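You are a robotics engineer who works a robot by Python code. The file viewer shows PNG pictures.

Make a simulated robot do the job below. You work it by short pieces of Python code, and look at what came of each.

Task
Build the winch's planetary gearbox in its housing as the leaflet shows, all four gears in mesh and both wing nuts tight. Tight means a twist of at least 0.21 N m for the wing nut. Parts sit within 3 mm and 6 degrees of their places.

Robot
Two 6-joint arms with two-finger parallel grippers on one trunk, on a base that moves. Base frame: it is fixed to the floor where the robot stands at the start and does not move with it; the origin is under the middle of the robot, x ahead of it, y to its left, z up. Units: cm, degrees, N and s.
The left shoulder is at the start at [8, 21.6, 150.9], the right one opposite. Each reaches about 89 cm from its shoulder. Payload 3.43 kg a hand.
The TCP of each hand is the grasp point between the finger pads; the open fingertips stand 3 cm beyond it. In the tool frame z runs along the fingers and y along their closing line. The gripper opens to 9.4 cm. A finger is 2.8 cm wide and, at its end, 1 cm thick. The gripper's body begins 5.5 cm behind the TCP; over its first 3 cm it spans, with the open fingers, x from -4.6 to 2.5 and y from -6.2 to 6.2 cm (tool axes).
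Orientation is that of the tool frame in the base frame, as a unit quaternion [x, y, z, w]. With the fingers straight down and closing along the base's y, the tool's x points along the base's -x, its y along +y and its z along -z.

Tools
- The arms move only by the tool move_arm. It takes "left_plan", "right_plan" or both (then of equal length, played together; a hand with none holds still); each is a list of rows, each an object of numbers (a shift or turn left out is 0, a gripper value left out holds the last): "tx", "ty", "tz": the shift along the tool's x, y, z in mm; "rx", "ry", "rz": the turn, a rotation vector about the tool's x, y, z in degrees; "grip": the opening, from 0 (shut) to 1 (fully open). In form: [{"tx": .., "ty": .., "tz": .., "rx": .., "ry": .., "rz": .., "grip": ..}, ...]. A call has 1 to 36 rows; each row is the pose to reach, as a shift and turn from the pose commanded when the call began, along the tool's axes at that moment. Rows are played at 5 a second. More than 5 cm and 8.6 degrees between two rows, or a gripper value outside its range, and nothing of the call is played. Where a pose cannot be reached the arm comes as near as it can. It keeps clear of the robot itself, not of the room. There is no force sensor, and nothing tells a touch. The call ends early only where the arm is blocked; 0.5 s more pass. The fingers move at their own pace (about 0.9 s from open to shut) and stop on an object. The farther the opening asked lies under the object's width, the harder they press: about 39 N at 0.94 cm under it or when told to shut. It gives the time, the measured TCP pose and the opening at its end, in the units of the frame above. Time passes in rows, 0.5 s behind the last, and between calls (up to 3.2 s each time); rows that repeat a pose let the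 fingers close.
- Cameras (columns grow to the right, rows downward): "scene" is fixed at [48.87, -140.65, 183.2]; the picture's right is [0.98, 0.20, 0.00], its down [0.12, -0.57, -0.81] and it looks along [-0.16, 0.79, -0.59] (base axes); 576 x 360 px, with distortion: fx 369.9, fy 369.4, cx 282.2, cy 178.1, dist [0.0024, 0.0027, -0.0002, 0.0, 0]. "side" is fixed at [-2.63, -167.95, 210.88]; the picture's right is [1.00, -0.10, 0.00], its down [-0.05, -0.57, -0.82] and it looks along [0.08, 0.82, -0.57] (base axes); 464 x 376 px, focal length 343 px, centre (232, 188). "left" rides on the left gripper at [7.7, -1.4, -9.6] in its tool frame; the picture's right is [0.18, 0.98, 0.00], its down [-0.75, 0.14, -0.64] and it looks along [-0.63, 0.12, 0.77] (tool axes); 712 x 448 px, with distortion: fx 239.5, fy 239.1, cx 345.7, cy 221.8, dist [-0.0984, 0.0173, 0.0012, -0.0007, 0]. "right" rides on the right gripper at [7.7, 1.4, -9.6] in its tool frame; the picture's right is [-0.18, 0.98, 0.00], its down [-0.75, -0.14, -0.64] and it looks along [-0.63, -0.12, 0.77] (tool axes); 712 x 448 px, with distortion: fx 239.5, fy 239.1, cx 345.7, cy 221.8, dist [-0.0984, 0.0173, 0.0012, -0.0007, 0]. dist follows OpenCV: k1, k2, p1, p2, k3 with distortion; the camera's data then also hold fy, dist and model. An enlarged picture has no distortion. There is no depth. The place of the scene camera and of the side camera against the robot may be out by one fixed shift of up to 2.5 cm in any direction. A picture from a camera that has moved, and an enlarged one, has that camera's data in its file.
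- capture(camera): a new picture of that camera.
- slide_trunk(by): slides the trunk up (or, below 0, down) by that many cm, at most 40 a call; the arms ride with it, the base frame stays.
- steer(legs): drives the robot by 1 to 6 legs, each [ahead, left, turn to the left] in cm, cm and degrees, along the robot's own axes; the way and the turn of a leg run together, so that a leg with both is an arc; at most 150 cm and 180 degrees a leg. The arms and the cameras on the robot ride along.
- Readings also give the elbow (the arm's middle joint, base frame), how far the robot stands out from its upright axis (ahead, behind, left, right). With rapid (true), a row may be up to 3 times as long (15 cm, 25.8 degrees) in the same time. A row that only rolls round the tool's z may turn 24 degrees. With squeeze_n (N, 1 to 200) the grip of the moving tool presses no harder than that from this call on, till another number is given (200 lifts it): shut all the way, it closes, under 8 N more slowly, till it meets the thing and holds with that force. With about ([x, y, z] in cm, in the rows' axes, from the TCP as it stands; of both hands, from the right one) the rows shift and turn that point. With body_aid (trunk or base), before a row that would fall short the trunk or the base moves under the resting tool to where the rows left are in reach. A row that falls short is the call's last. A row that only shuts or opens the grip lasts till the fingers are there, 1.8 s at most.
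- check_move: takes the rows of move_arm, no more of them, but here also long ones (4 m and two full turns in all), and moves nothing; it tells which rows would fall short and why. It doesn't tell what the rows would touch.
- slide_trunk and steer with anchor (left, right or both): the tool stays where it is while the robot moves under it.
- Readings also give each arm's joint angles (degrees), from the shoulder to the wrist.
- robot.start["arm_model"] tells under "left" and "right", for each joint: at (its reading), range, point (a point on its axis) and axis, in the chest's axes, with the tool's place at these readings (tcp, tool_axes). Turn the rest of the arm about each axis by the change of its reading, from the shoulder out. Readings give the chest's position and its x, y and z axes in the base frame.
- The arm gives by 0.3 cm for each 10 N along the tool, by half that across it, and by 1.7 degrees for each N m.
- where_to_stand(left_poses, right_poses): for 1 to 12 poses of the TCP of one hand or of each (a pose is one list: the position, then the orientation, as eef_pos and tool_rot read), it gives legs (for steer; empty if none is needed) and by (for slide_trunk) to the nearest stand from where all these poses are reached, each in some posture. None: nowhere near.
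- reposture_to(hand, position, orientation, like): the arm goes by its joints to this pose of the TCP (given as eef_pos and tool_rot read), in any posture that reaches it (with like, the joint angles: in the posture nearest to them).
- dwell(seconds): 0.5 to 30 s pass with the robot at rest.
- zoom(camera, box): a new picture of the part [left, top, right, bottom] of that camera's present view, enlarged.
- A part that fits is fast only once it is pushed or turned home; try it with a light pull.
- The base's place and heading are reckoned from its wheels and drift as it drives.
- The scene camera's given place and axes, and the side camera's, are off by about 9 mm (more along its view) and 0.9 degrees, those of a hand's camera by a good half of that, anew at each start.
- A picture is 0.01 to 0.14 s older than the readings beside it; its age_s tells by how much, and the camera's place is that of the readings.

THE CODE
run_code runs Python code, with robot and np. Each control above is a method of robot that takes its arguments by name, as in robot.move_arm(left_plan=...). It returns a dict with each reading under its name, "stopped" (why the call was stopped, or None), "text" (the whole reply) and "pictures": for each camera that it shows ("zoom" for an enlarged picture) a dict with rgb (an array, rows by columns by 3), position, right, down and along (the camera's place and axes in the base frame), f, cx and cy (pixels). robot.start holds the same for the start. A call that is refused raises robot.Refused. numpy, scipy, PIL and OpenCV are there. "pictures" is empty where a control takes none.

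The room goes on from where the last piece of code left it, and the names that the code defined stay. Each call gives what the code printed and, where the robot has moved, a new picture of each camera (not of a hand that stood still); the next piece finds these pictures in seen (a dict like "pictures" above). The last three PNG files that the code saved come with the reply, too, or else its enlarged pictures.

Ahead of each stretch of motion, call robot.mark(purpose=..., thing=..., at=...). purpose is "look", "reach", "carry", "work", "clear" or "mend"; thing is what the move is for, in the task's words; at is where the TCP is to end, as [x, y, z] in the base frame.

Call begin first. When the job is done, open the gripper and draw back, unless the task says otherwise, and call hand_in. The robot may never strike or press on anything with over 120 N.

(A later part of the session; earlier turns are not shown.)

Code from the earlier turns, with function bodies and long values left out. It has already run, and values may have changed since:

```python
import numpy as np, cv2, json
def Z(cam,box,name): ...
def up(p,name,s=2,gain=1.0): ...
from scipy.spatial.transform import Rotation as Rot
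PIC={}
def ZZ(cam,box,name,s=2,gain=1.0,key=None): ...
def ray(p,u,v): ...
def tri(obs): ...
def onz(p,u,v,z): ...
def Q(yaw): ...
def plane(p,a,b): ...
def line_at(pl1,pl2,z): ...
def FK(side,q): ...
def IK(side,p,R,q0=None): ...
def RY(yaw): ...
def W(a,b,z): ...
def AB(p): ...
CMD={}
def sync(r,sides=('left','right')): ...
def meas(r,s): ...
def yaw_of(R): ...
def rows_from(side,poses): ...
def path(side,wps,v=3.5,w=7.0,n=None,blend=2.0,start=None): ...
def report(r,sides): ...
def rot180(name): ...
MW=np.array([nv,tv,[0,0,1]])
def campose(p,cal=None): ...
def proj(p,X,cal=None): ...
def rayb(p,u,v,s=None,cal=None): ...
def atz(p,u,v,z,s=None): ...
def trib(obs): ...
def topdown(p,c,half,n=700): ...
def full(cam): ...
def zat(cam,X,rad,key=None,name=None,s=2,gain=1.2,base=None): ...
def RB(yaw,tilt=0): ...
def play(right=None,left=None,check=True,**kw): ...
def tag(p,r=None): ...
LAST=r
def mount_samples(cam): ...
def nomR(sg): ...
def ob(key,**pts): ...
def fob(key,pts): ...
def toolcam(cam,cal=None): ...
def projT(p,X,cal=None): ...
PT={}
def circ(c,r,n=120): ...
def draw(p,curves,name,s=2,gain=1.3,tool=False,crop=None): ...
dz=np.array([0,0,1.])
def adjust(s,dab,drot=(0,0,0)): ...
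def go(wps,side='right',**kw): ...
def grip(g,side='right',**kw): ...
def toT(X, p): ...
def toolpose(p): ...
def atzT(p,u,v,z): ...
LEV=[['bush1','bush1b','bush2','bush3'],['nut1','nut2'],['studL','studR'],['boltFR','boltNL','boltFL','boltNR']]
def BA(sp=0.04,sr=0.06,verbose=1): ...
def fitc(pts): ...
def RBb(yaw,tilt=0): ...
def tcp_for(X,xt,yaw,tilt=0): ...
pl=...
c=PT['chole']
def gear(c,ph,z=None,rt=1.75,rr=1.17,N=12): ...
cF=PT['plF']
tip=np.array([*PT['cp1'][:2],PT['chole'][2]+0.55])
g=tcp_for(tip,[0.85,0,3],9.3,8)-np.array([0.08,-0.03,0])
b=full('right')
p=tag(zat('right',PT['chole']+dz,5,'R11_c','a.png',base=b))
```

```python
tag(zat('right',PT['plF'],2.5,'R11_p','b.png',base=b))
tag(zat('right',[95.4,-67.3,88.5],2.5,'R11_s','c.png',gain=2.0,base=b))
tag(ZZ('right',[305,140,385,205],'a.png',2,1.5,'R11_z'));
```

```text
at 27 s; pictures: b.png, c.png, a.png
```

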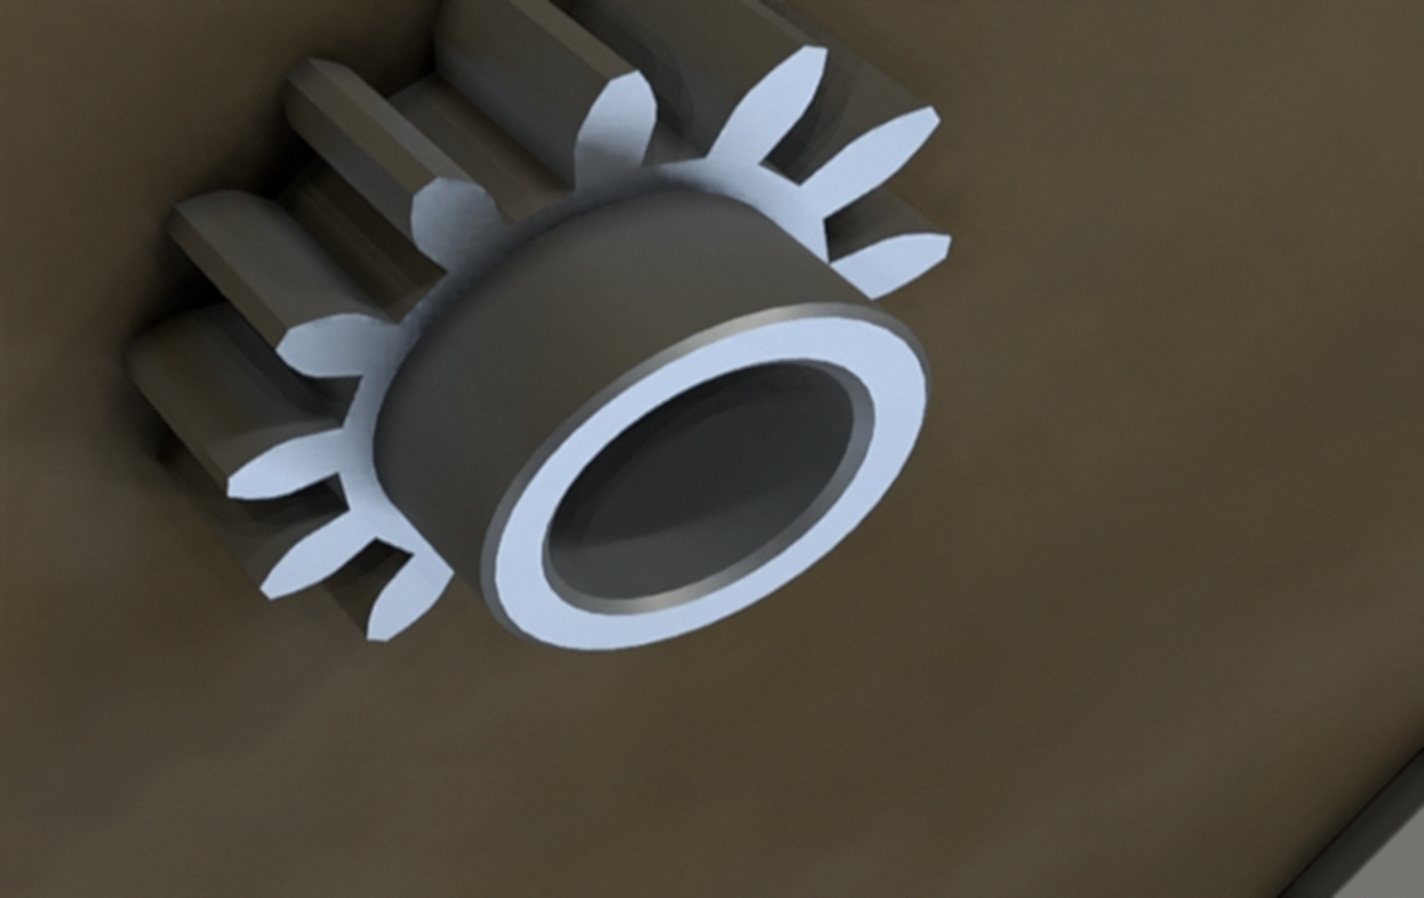

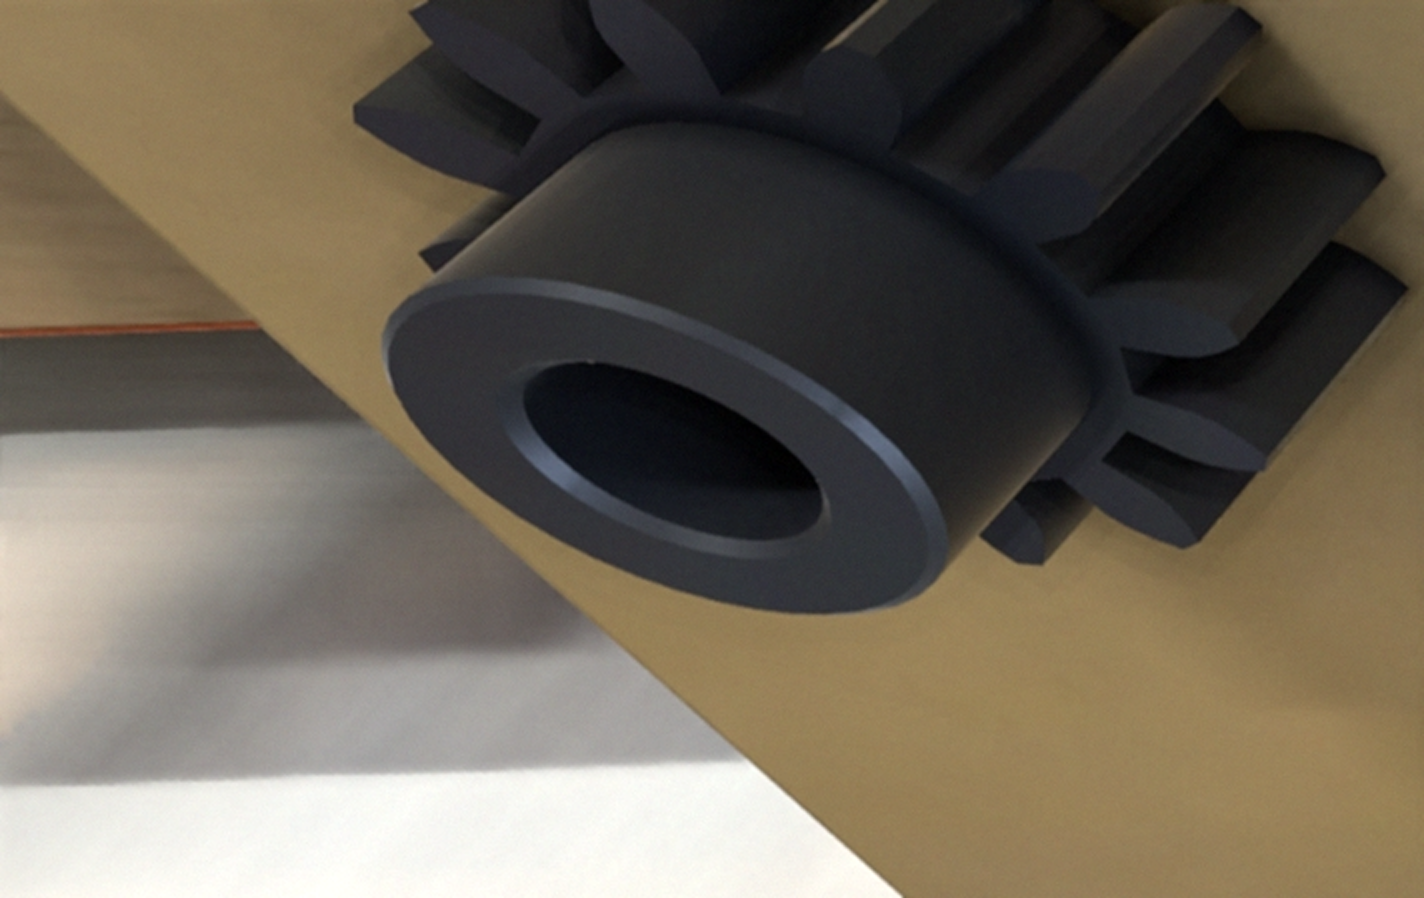

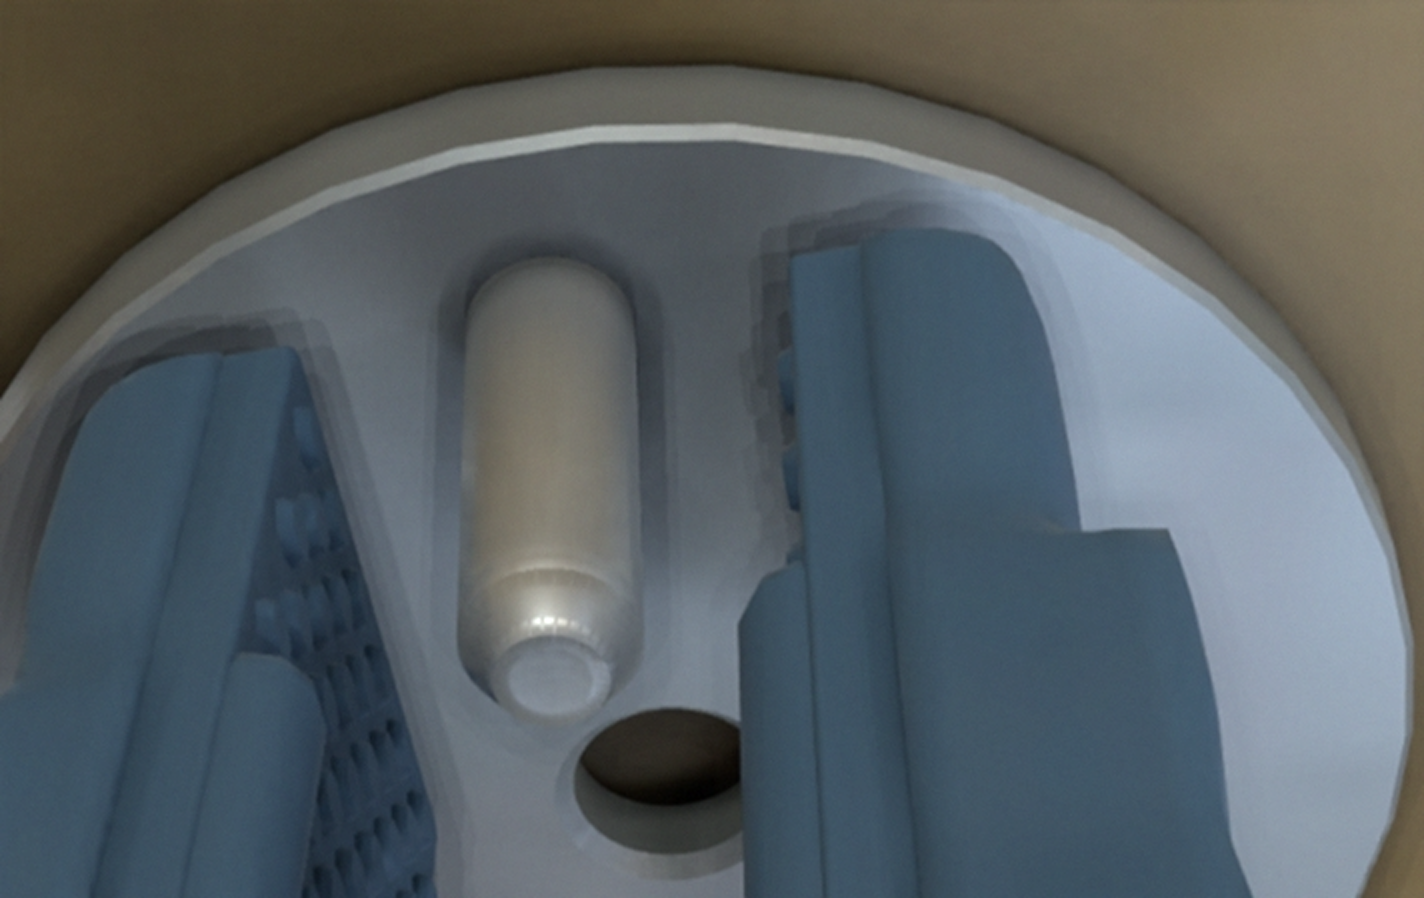

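```python
ob('R11_z',cp1=(550,681));ob('R11_c',chole=(706,377));ob('R11_p',plF=(710,485));ob('R11_s',sun=(662,457));ob('R10_s',sun=(738,592))
fob('R11_z',{(1,1):(789,257),(1,-1):(294,347)})
LEV.append(['plF','sun','plN','pl0'])
BA(sp=0.06,sr=0.12,verbose=0)
done=set()
for k,p in PIC.items():
    if p.get('cam')=='right' and 't' in p and p['t'] not in done and 'dp' in p:
        done.add(p['t']);q={a:b for a,b in p.items() if a not in('dp','dr')}
        P1,R1=toolpose(p);P0,R0_=toolpose(q);Pe,Re=AB(p['tool'][0]),MW@p['tool'][1]
        rv=lambda R:np.degrees(Rot.from_matrix(R@R1.T).as_rotvec()).round(2)
        s=f"{p['t']} pic {(P0-P1).round(2)} {rv(R0_)} eef {(Pe-P1).round(2)} {rv(Re)}"
        if p.get('cmd'): s+=f" cmd {(AB(p['cmd'][0])-P1).round(2)} {rv(MW@p['cmd'][1])}"
        print(s)
p=PIC['R11_c']
for k in('cp1','cp2','cp3','chole'): print(k,PT[k],toT(PT[k],p))
```

```text
cost 44.0 n 176
calR [ 0.529  0.597 -0.892  0.182  0.251  0.154] [0.035 0.057 0.095 0.174 0.121 0.085]
calL [ 0.666  0.142 -0.23  -0.328  0.067  0.012] [0.039 0.052 0.071 0.153 0.118 0.086]
{'xh': 1.378, 'd': 0.111, 'z': 3.008}
[('R1_f', (-1, 1), array([ 0. , -1.9])), ('R10_c', (-1, -1), array([0.1, 3.7]))]
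6.4 pic [-0.04  0.04 -0.05] [0.03 0.06 0.02] eef [ 0.04  0.08 -0.09] [-0.03 -0.    0.21]
9.1 pic [-0.04 -0.   -0.  ] [-0.04  0.07  0.02] eef [-0.03 -0.    0.01] [-0.08  0.04  0.07] cmd [-0.21  0.22  0.09] [ 0.25 -0.13  0.16]
10.3 pic [ 0.05 -0.02  0.03] [-0.03 -0.07  0.01] eef [ 0.06 -0.01 -0.04] [-0.02 -0.06  0.03] cmd [-0.26  0.22  0.05] [ 0.19 -0.2   0.12]
11.6 pic [ 0.01 -0.12  0.04] [-0.1  -0.01  0.01] eef [0.05 0.   0.03] [-0.2  -0.07  0.08] cmd [-0.01  0.05  0.02] [-0.47 -0.26  0.17]
15.3 pic [ 0.05  0.03 -0.03] [ 0.01 -0.04  0.03] eef [-0.01 -0.01 -0.01] [-0.01 -0.17  0.04] cmd [0.01 0.1  0.03] [-0.27 -0.36  0.13]
16.9 pic [-0.09 -0.07 -0.04] [-0.01  0.08 -0.1 ] eef [-0.06  0.03 -0.05] [-0.1   0.04 -0.07]
18.0 pic [ 0.01  0.1  -0.01] [ 0.06 -0.    0.04] eef [-0.05  0.09  0.04] [ 0.04 -0.02  0.11]
20.6 pic [0.04 0.02 0.02] [ 0.02 -0.04  0.01] eef [-0.06  0.01 -0.  ] [-0.04 -0.1  -0.  ]
24.7 pic [0.1  0.05 0.05] [ 0.01 -0.12  0.04] eef [0.08 0.05 0.04] [-0.1  -0.18  0.06] cmd [-0.05  0.12  0.04] [-0.22 -0.25  0.17]
26.6 pic [-0.11 -0.06  0.  ] [ 0.01  0.04 -0.02] eef [-0.05  0.11 -0.02] [ 0.06 -0.01  0.08] cmd [-0.04  0.03  0.05] [-0.12  0.14 -0.06]
cp1 [ 95.357 -53.363  89.129] [ 0.647 -0.033  0.952]
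cp2 [100.197 -55.158  89.135] [-3.793 -2.591  1.578]
cp3 [ 99.336 -50.042  89.132] [-3.773  2.597  1.587]
chole [ 98.28  -52.863  86.599] [-1.93  -0.019  3.877]
at 27 s; pictures: none, as the robot has not moved
```

```python
holeT=toT(PT['chole'],PIC['R11_c'])
r=grip(0.0,squeeze_n=200)
tag(ZZ('right',[280,135,410,240],'a.png',2,1.5,'R12_c'))
H=np.array([63.86,-32.14,PT['shaft'][2]]);print(PT['shaft'])
hv=tcp_for(H+(0.5+0.7)*dz,holeT,30,8);print(hv)
robot.mark(purpose='carry',thing='carrier',at=list(W(*tcp_for([H[0],H[1],88.25],holeT,30,8))))
g=AB(CMD['right'][0])
r=go([((g[0],g[1],94.0),(9.3,8),0),((79,-45.5,97.5),(19,8),0),((hv[0]+1.5,hv[1]-1,hv[2]+.6),(30,8),0),(hv,(30,8),0)],v=2.8,blend=1.2)
tag(ZZ('right',[280,135,410,240],'b.png',2,1.5,'R13_c'))
tag(zat('left',H+dz*0.5,5,'L13','c.png'));
```

```text
right t 27.1 ab [ 95.79 -53.13  90.11] yaw 9.56 err [-0.01  0.09 -0.1 ] [ 0.12 -0.23  0.26] grip 0.74 q [1.9, 37.5, 0.0, 41.4, 1.7, -70.9, -11.3] chest 146.76 stop None
[ 63.848 -32.117  92.754]
[ 61.729 -33.349  97.525]
right t 31.6 ab [ 61.78 -33.47  97.6 ] yaw 29.95 err [ 0.05 -0.12  0.08] [ 0.15  0.17 -0.05] grip 0.74 q [-38.4, -10.7, 0.0, 121.0, -1.1, -102.3, 8.6] chest 146.75 stop None
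at 32 s; pictures: scene, right, side, a.png, b.png, c.png
```

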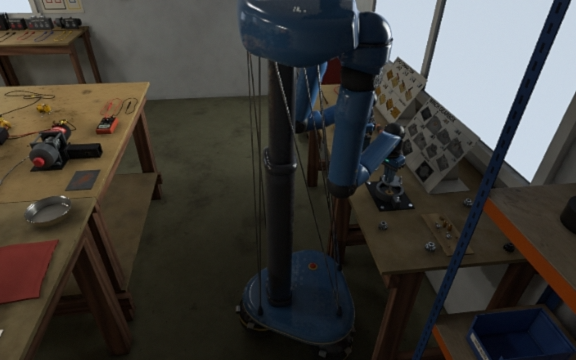

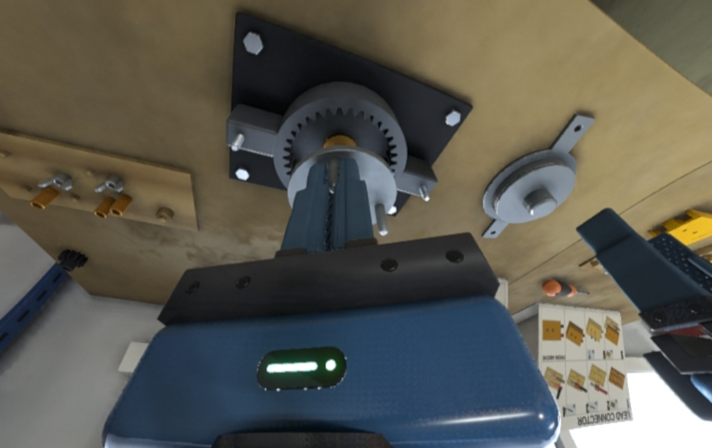

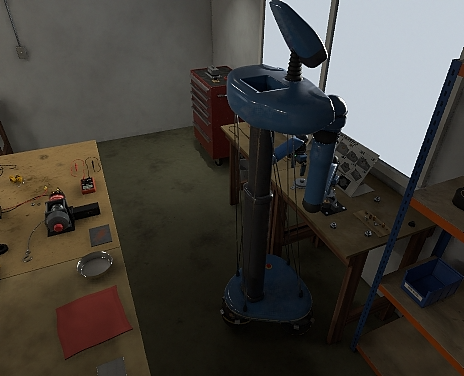

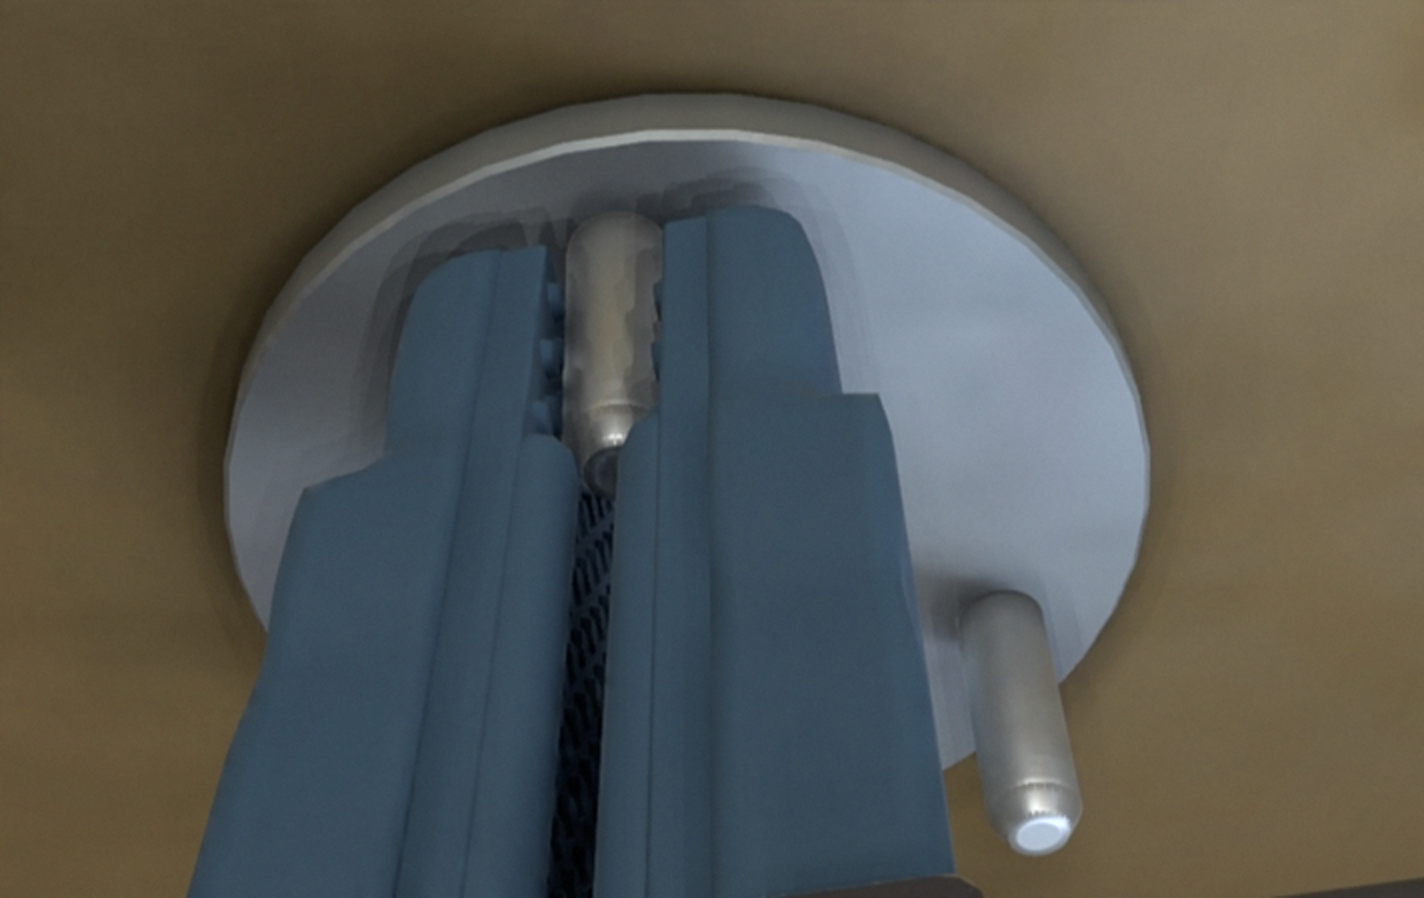

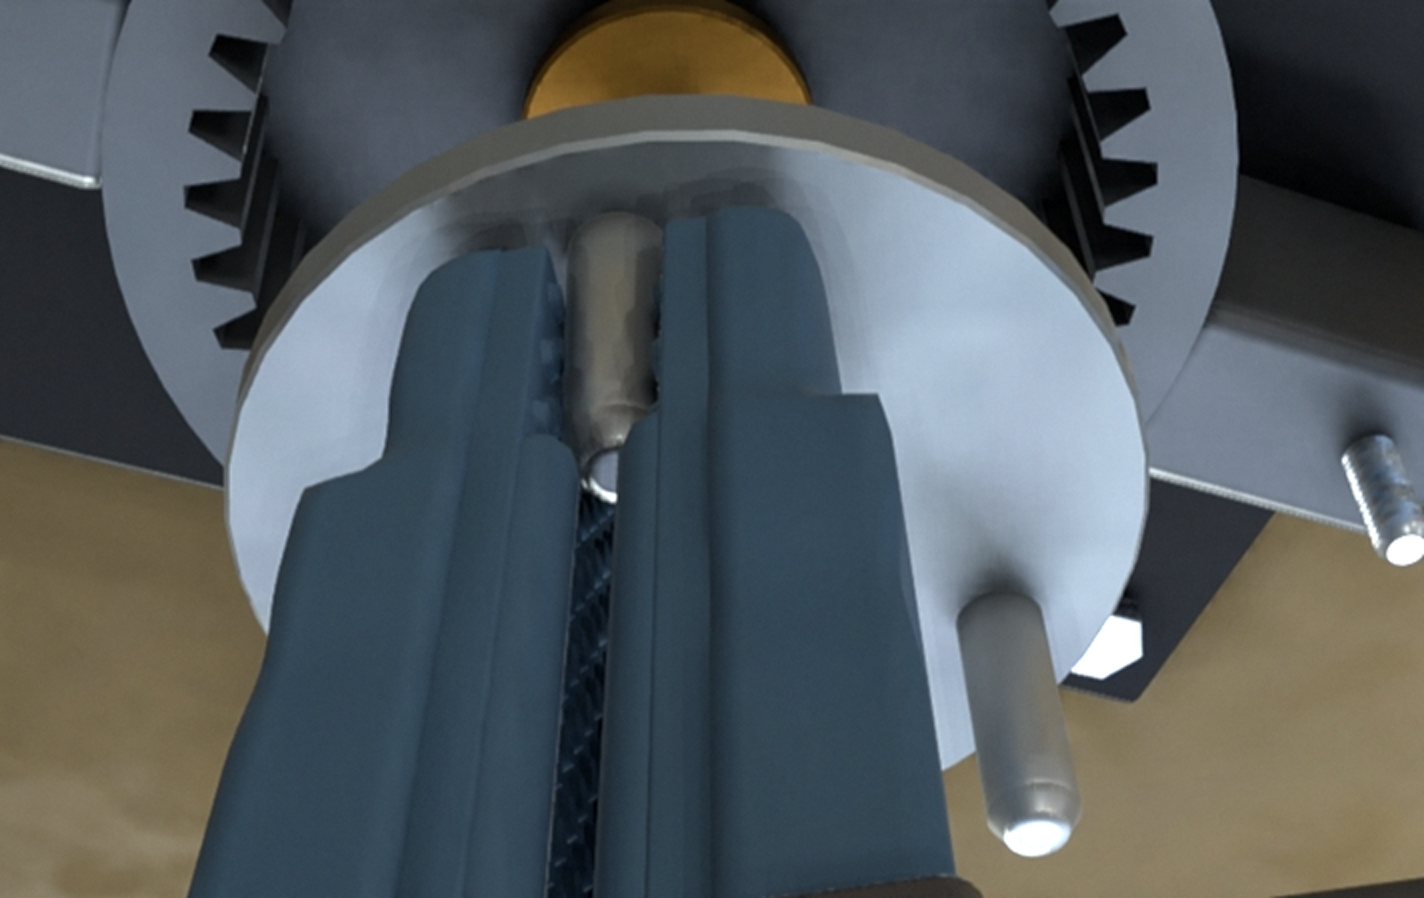

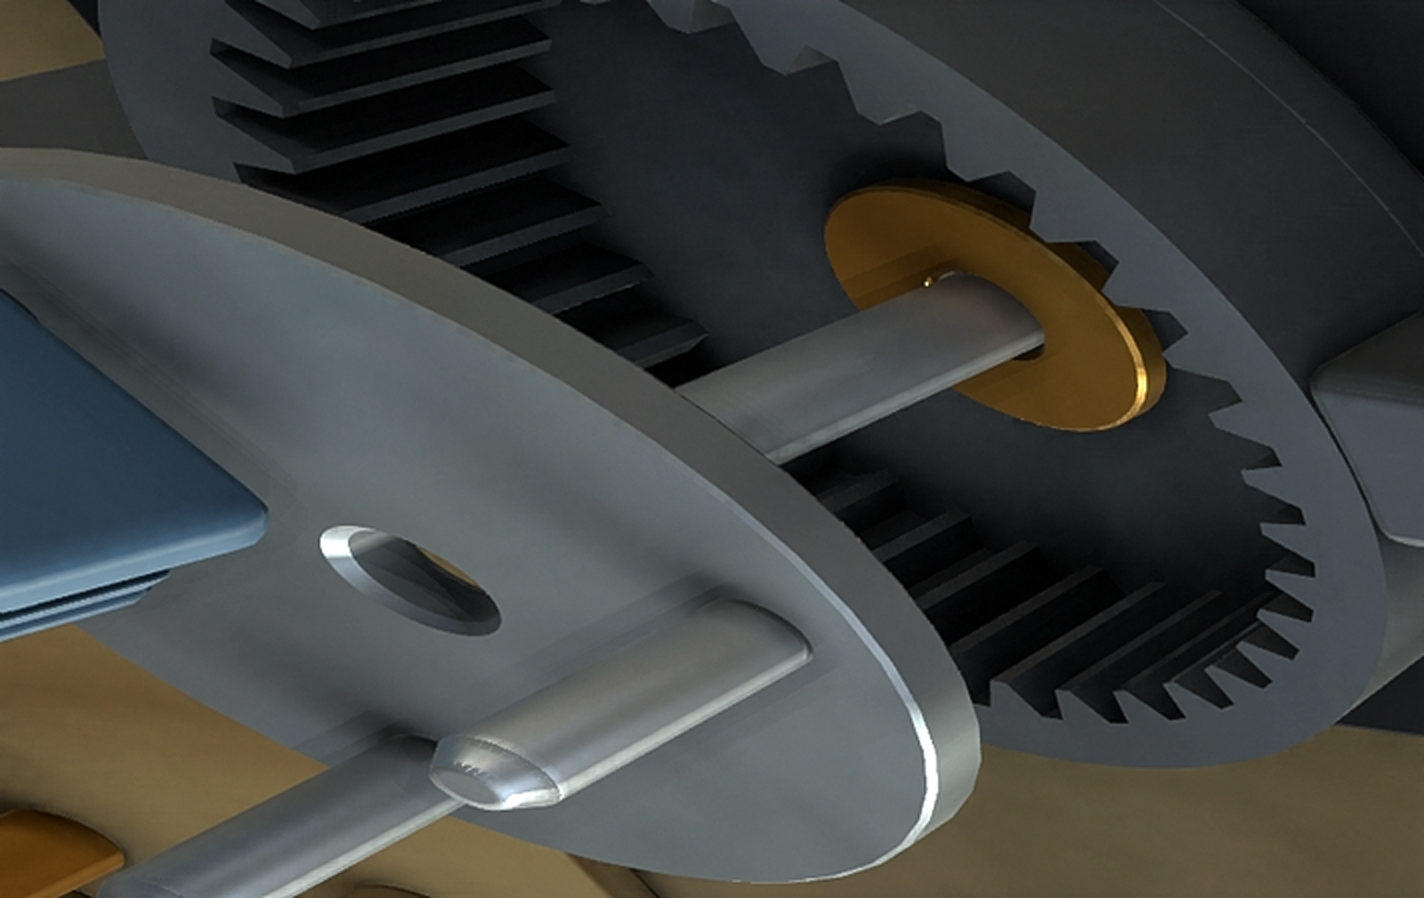

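```python
tag(ZZ('right',[215,20,480,215],'a.png',2,1.3,'R13_h'))
tag(ZZ('right',[475,105,605,245],'b.png',2,1.3,'R13_lid'))
p=PIC['R13_c']
print('cp3 px',(projT(p,toT(PT['cp3'],PIC['R11_c']))+.5)*2-.5,'cp1',(projT(p,toT(PT['cp1'],PIC['R11_c']))+.5)*2-.5)
P,R=toolpose(p);hw=P+R@holeT;print('hole by readings',hw,'by left cam',atz(PIC['L13'],410,581,hw[2]))
draw(PIC['L13'],[circ([H[0],H[1],hw[2]],.6),circ([H[0],H[1],87.75],1.55),circ(hw,.6)],'c.png');
```

```text
cp3 px [1040.142  826.468] cp1 [611.993 468.796]
hole by readings [ 63.861 -32.048  94.057] by left cam [ 63.947 -32.141  94.057]
at 32 s; pictures: a.png, b.png, c.png
```

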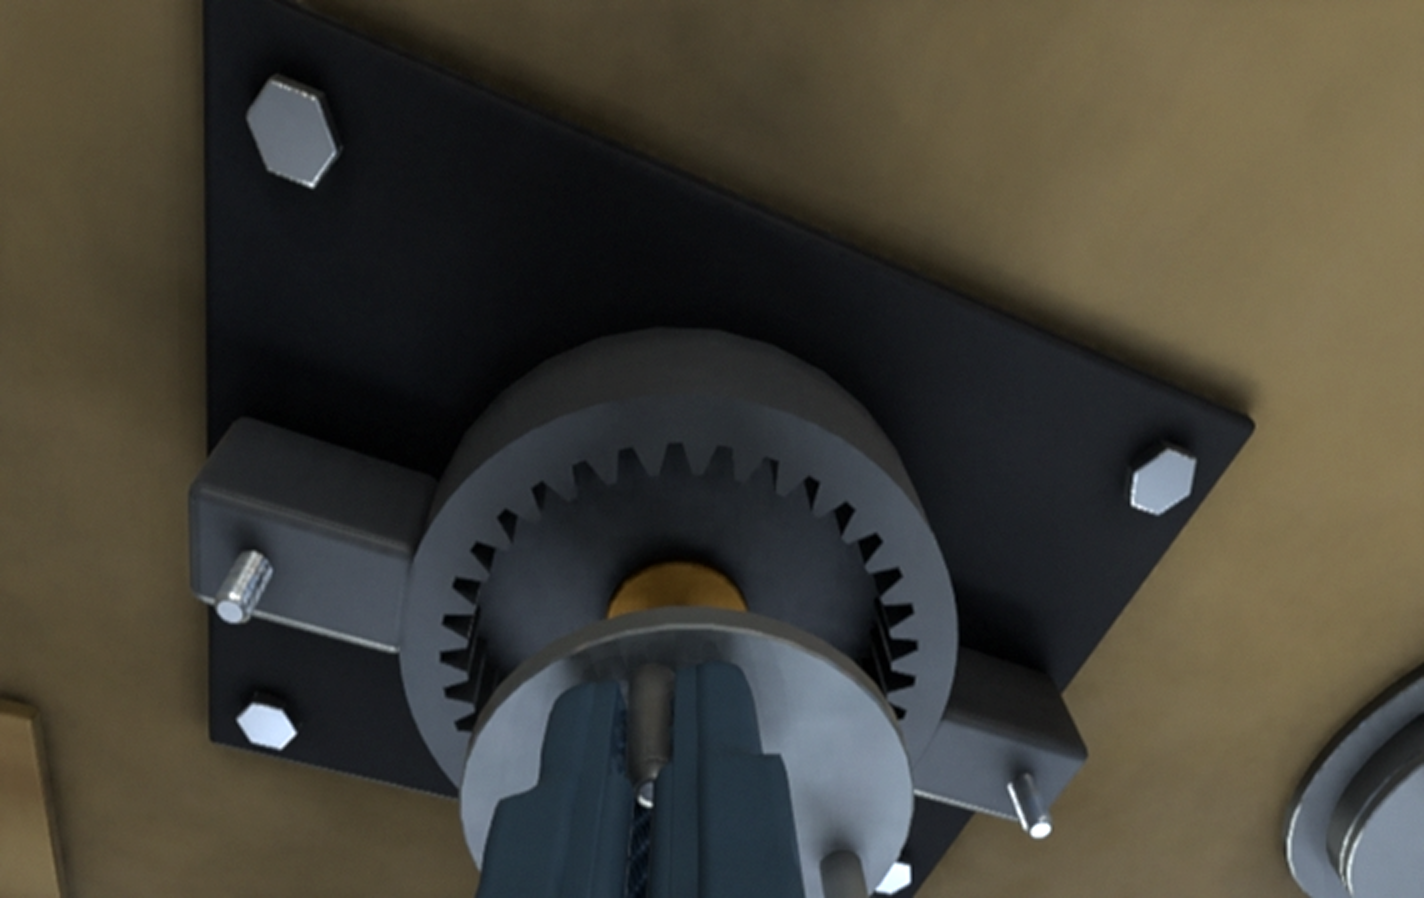

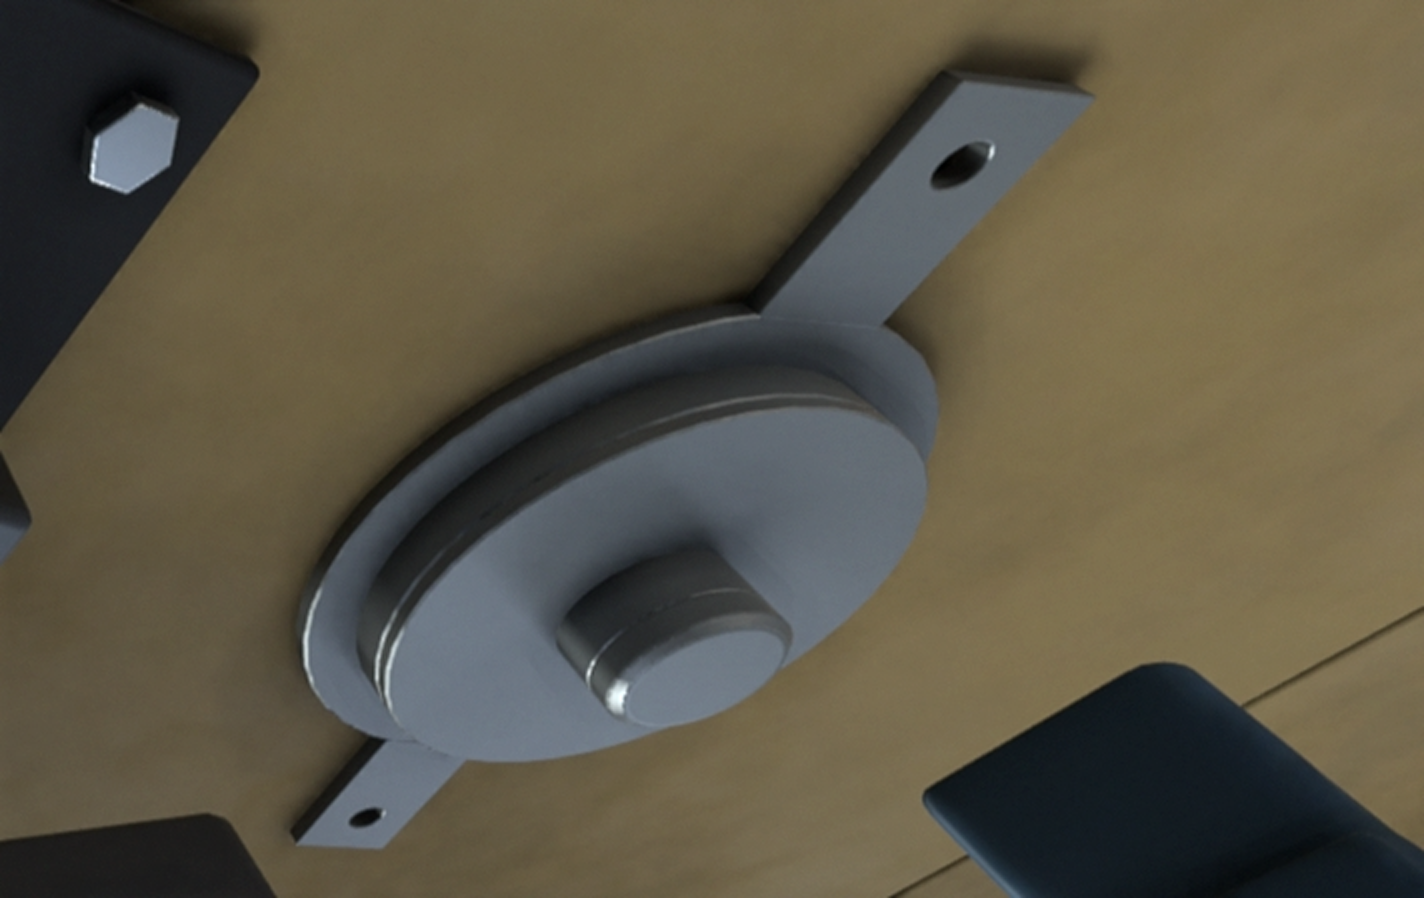

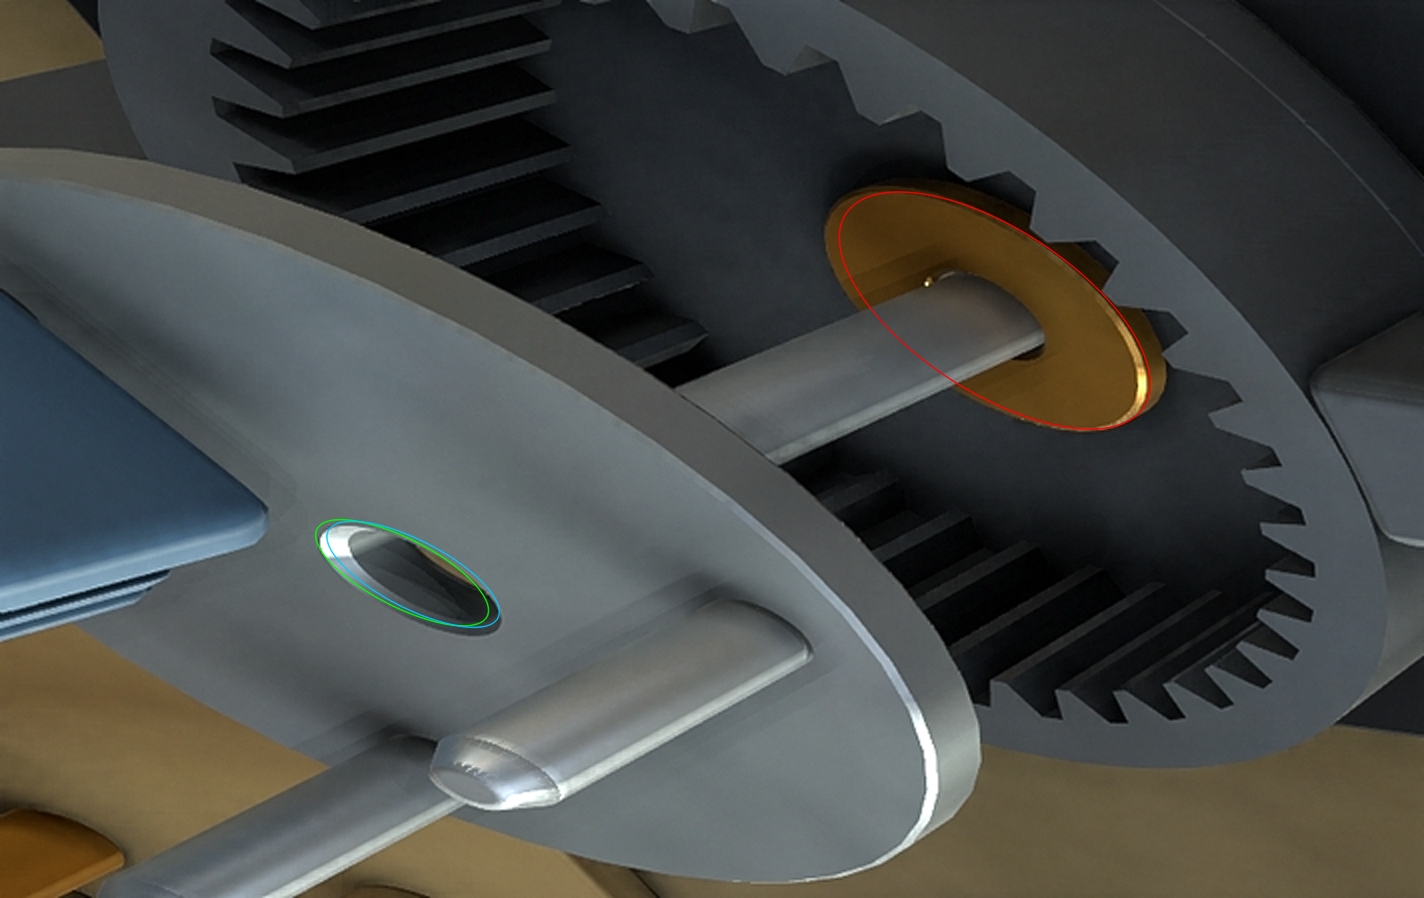

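```python
ob('R13_h',boltNR=(291,133),boltNL=(1163,483),boltFR=(267,725),studR=(231,611),studL=(1040,829))
ob('R13_c',studL=(1405,550))
ob('R13_lid',boltNL=(134,148),knob=(704,678),lidF=(367,818),lidN=(963,164))
ob('L5_f',knob=(639,409),lidF=(702,670))
BA(sp=0.06,sr=0.12,verbose=0)
holeT=toT(PT['chole'],PIC['R11_c'])
P,R=toolpose(PIC['R13_c']);hw=P+R@holeT;print(hw,PT['shaft'],(PT['studL']+PT['studR'])/2,PT['knob'],PT['lidF'])
print('disc normal',R@toolpose(PIC['R11_c'])[1].T@dz)
```

```text
cost 46.1 n 192
calR [ 0.53   0.598 -0.868  0.205  0.248  0.144] [0.032 0.053 0.088 0.158 0.113 0.077]
calL [ 0.665  0.143 -0.225 -0.32   0.075  0.015] [0.037 0.05  0.069 0.146 0.115 0.083]
{'xh': 1.376, 'd': 0.108, 'z': 3.01}
[('R1_f', (-1, 1), array([ 0.1, -1.8])), ('R10_c', (-1, -1), array([0.1, 3.7]))]
[ 63.935 -32.046  94.011] [ 63.85 -32.12  92.74] [ 63.858 -32.132  91.467] [61.927 -8.392 89.785] [69.903 -6.552 86.429]
disc normal [0.001 0.    1.   ]
at 32 s; pictures: none, as the robot has not moved
```

```python
g=AB(CMD['right'][0])+np.array([-0.07,-0.05,0])
r=go([(g-0.4*dz,(30,8),0),(g-2.2*dz,(30,8),0)],v=0.7,blend=0.2)
pa=tag(ZZ('right',[280,135,410,240],'a.png',2,1.5,'R14_c'))
tag(zat('left',H+dz*-1,5,'L14','c.png'));
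```

```text
right t 32.9 ab [ 61.73 -33.39  95.43] yaw 29.94 err [0.07 0.01 0.11] [ 0.05  0.13 -0.06] grip 0.74 q [-38.2, -11.6, 0.0, 117.8, -1.0, -98.3, 8.5] chest 146.75 stop None
at 33 s; pictures: scene, right, side, a.png, c.png
```

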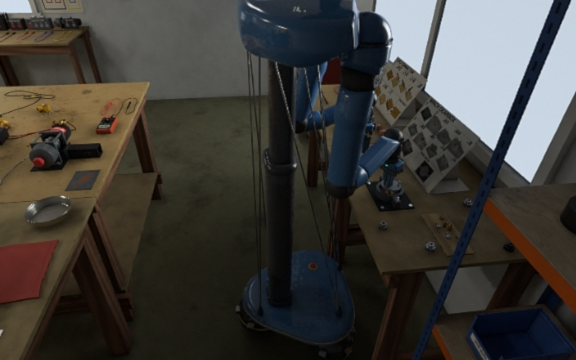

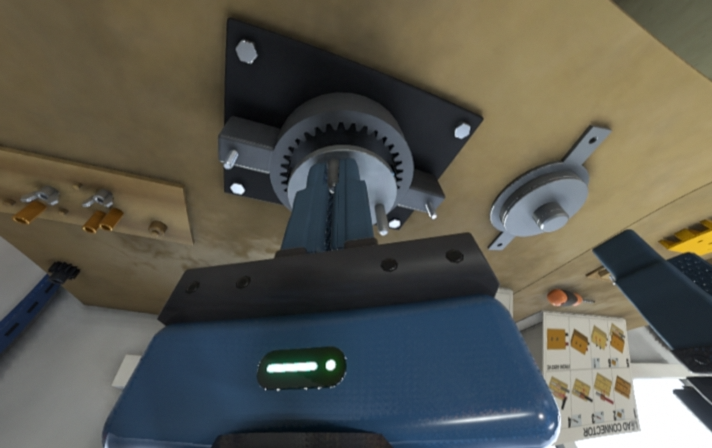

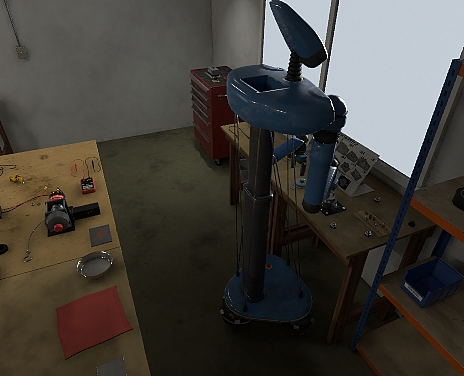

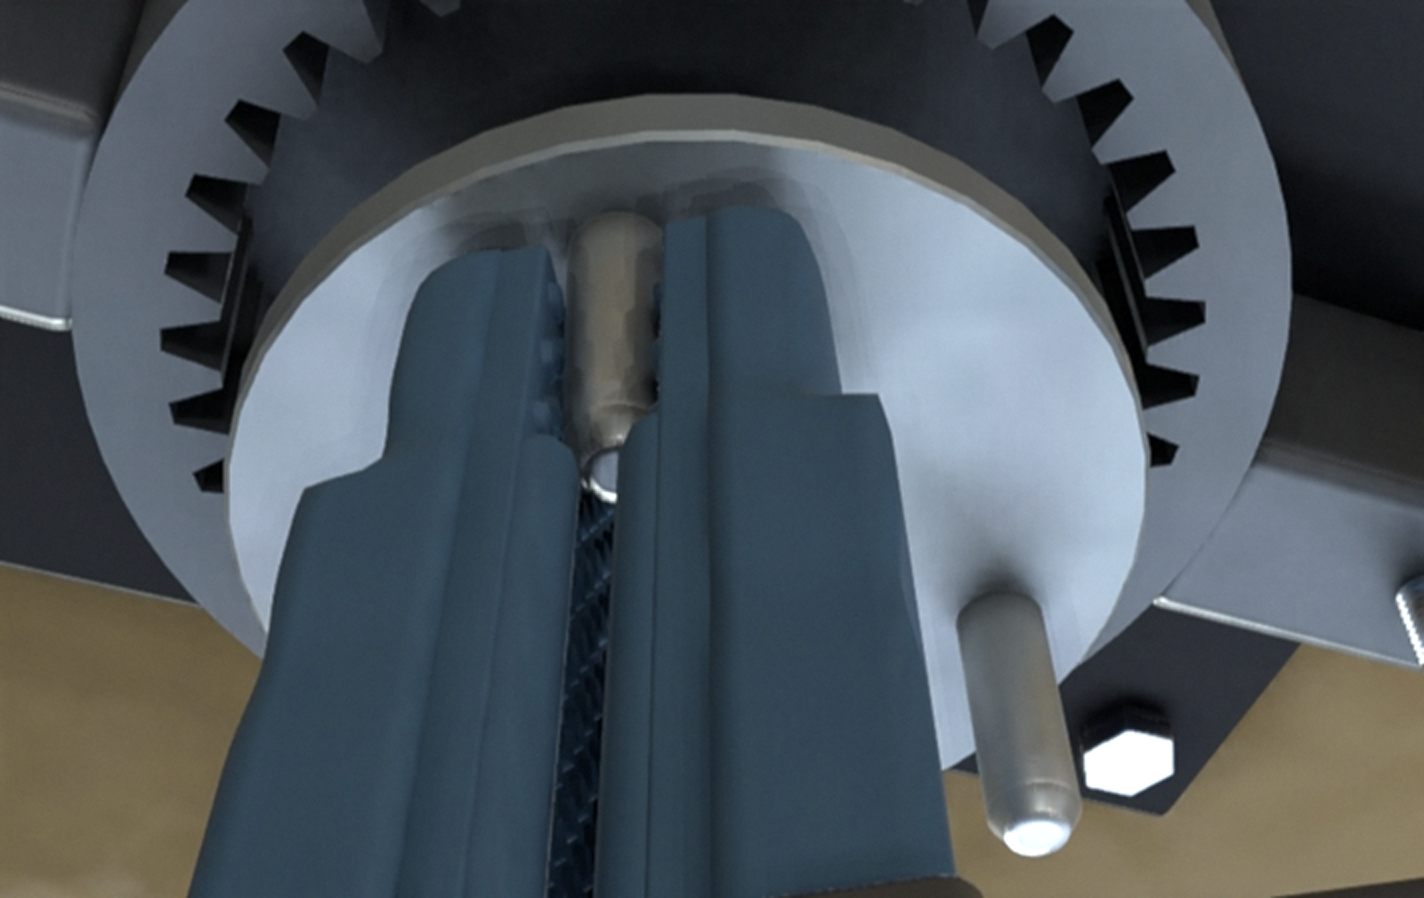

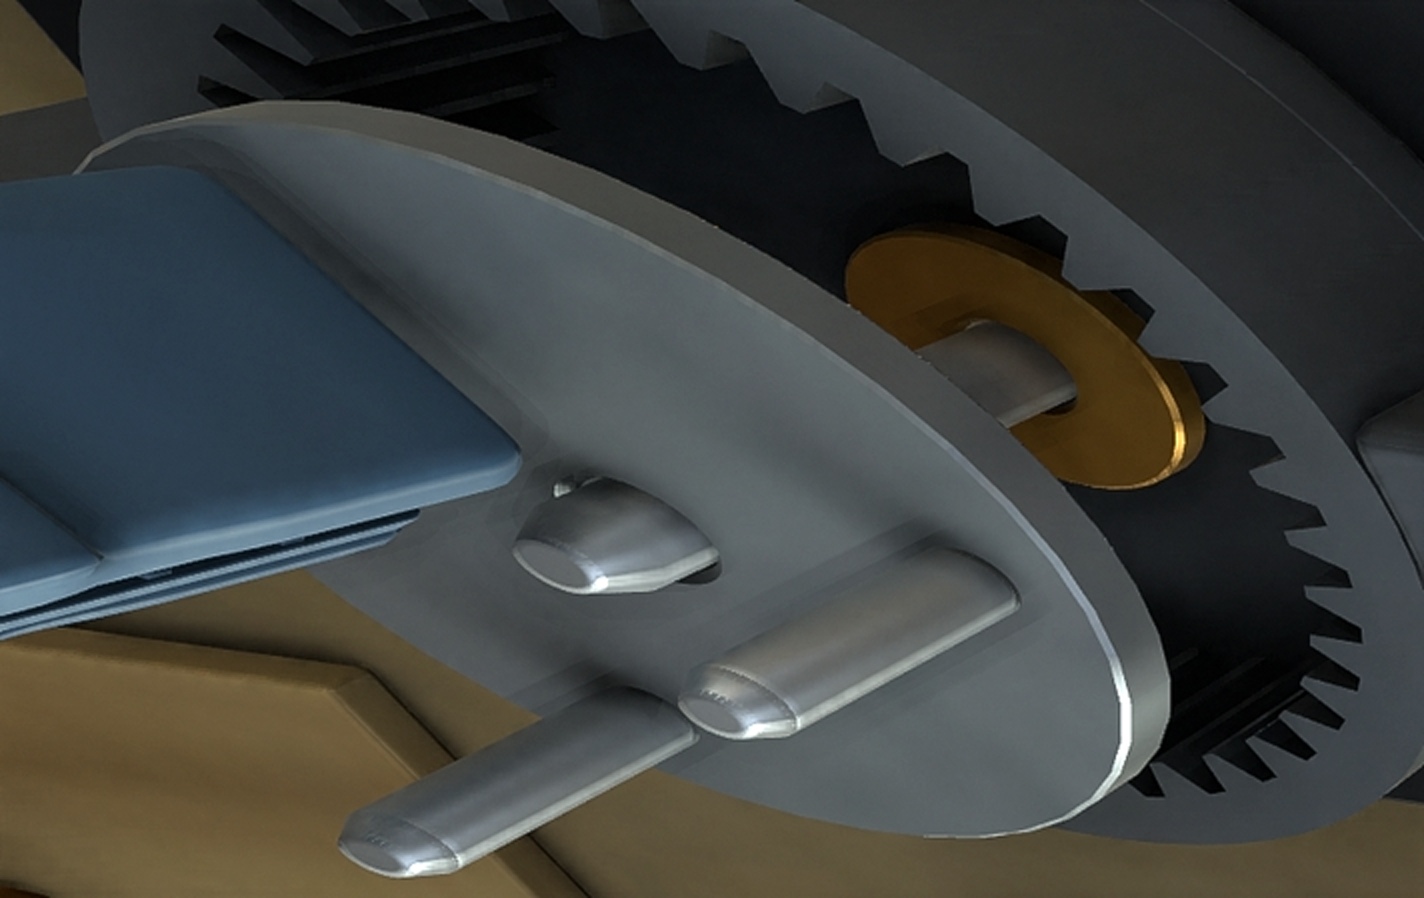

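```python
g=AB(CMD['right'][0])
r=go([(g-3.5*dz,(30,8),0)],v=1.0)
pa=tag(ZZ('right',[280,135,410,240],'a.png',2,1.5,'R15_c'))
robot.mark(purpose='clear',thing='carrier',at=list(CMD['right'][0]))
r=grip(0.13)
pa=tag(ZZ('right',[280,135,410,240],'b.png',2,1.5,'R16_c'))
tag(zat('left',H+dz*-2.5,5,'L16','c.png'));
```

```text
right t 34.3 ab [ 61.73 -33.34  91.99] yaw 29.95 err [0.07 0.06 0.17] [ 0.15  0.17 -0.05] grip 0.74 q [-38.3, -12.2, 0.0, 112.1, -1.1, -91.9, 8.8] chest 146.76 stop None
right t 34.8 ab [ 61.74 -33.33  91.97] yaw 29.95 err [0.08 0.07 0.15] [ 0.15  0.17 -0.05] grip 1.2 q [-38.3, -12.2, 0.0, 112.0, -1.1, -91.8, 8.7] chest 146.76 stop None
at 35 s; pictures: scene, right, side, a.png, b.png, c.png
```

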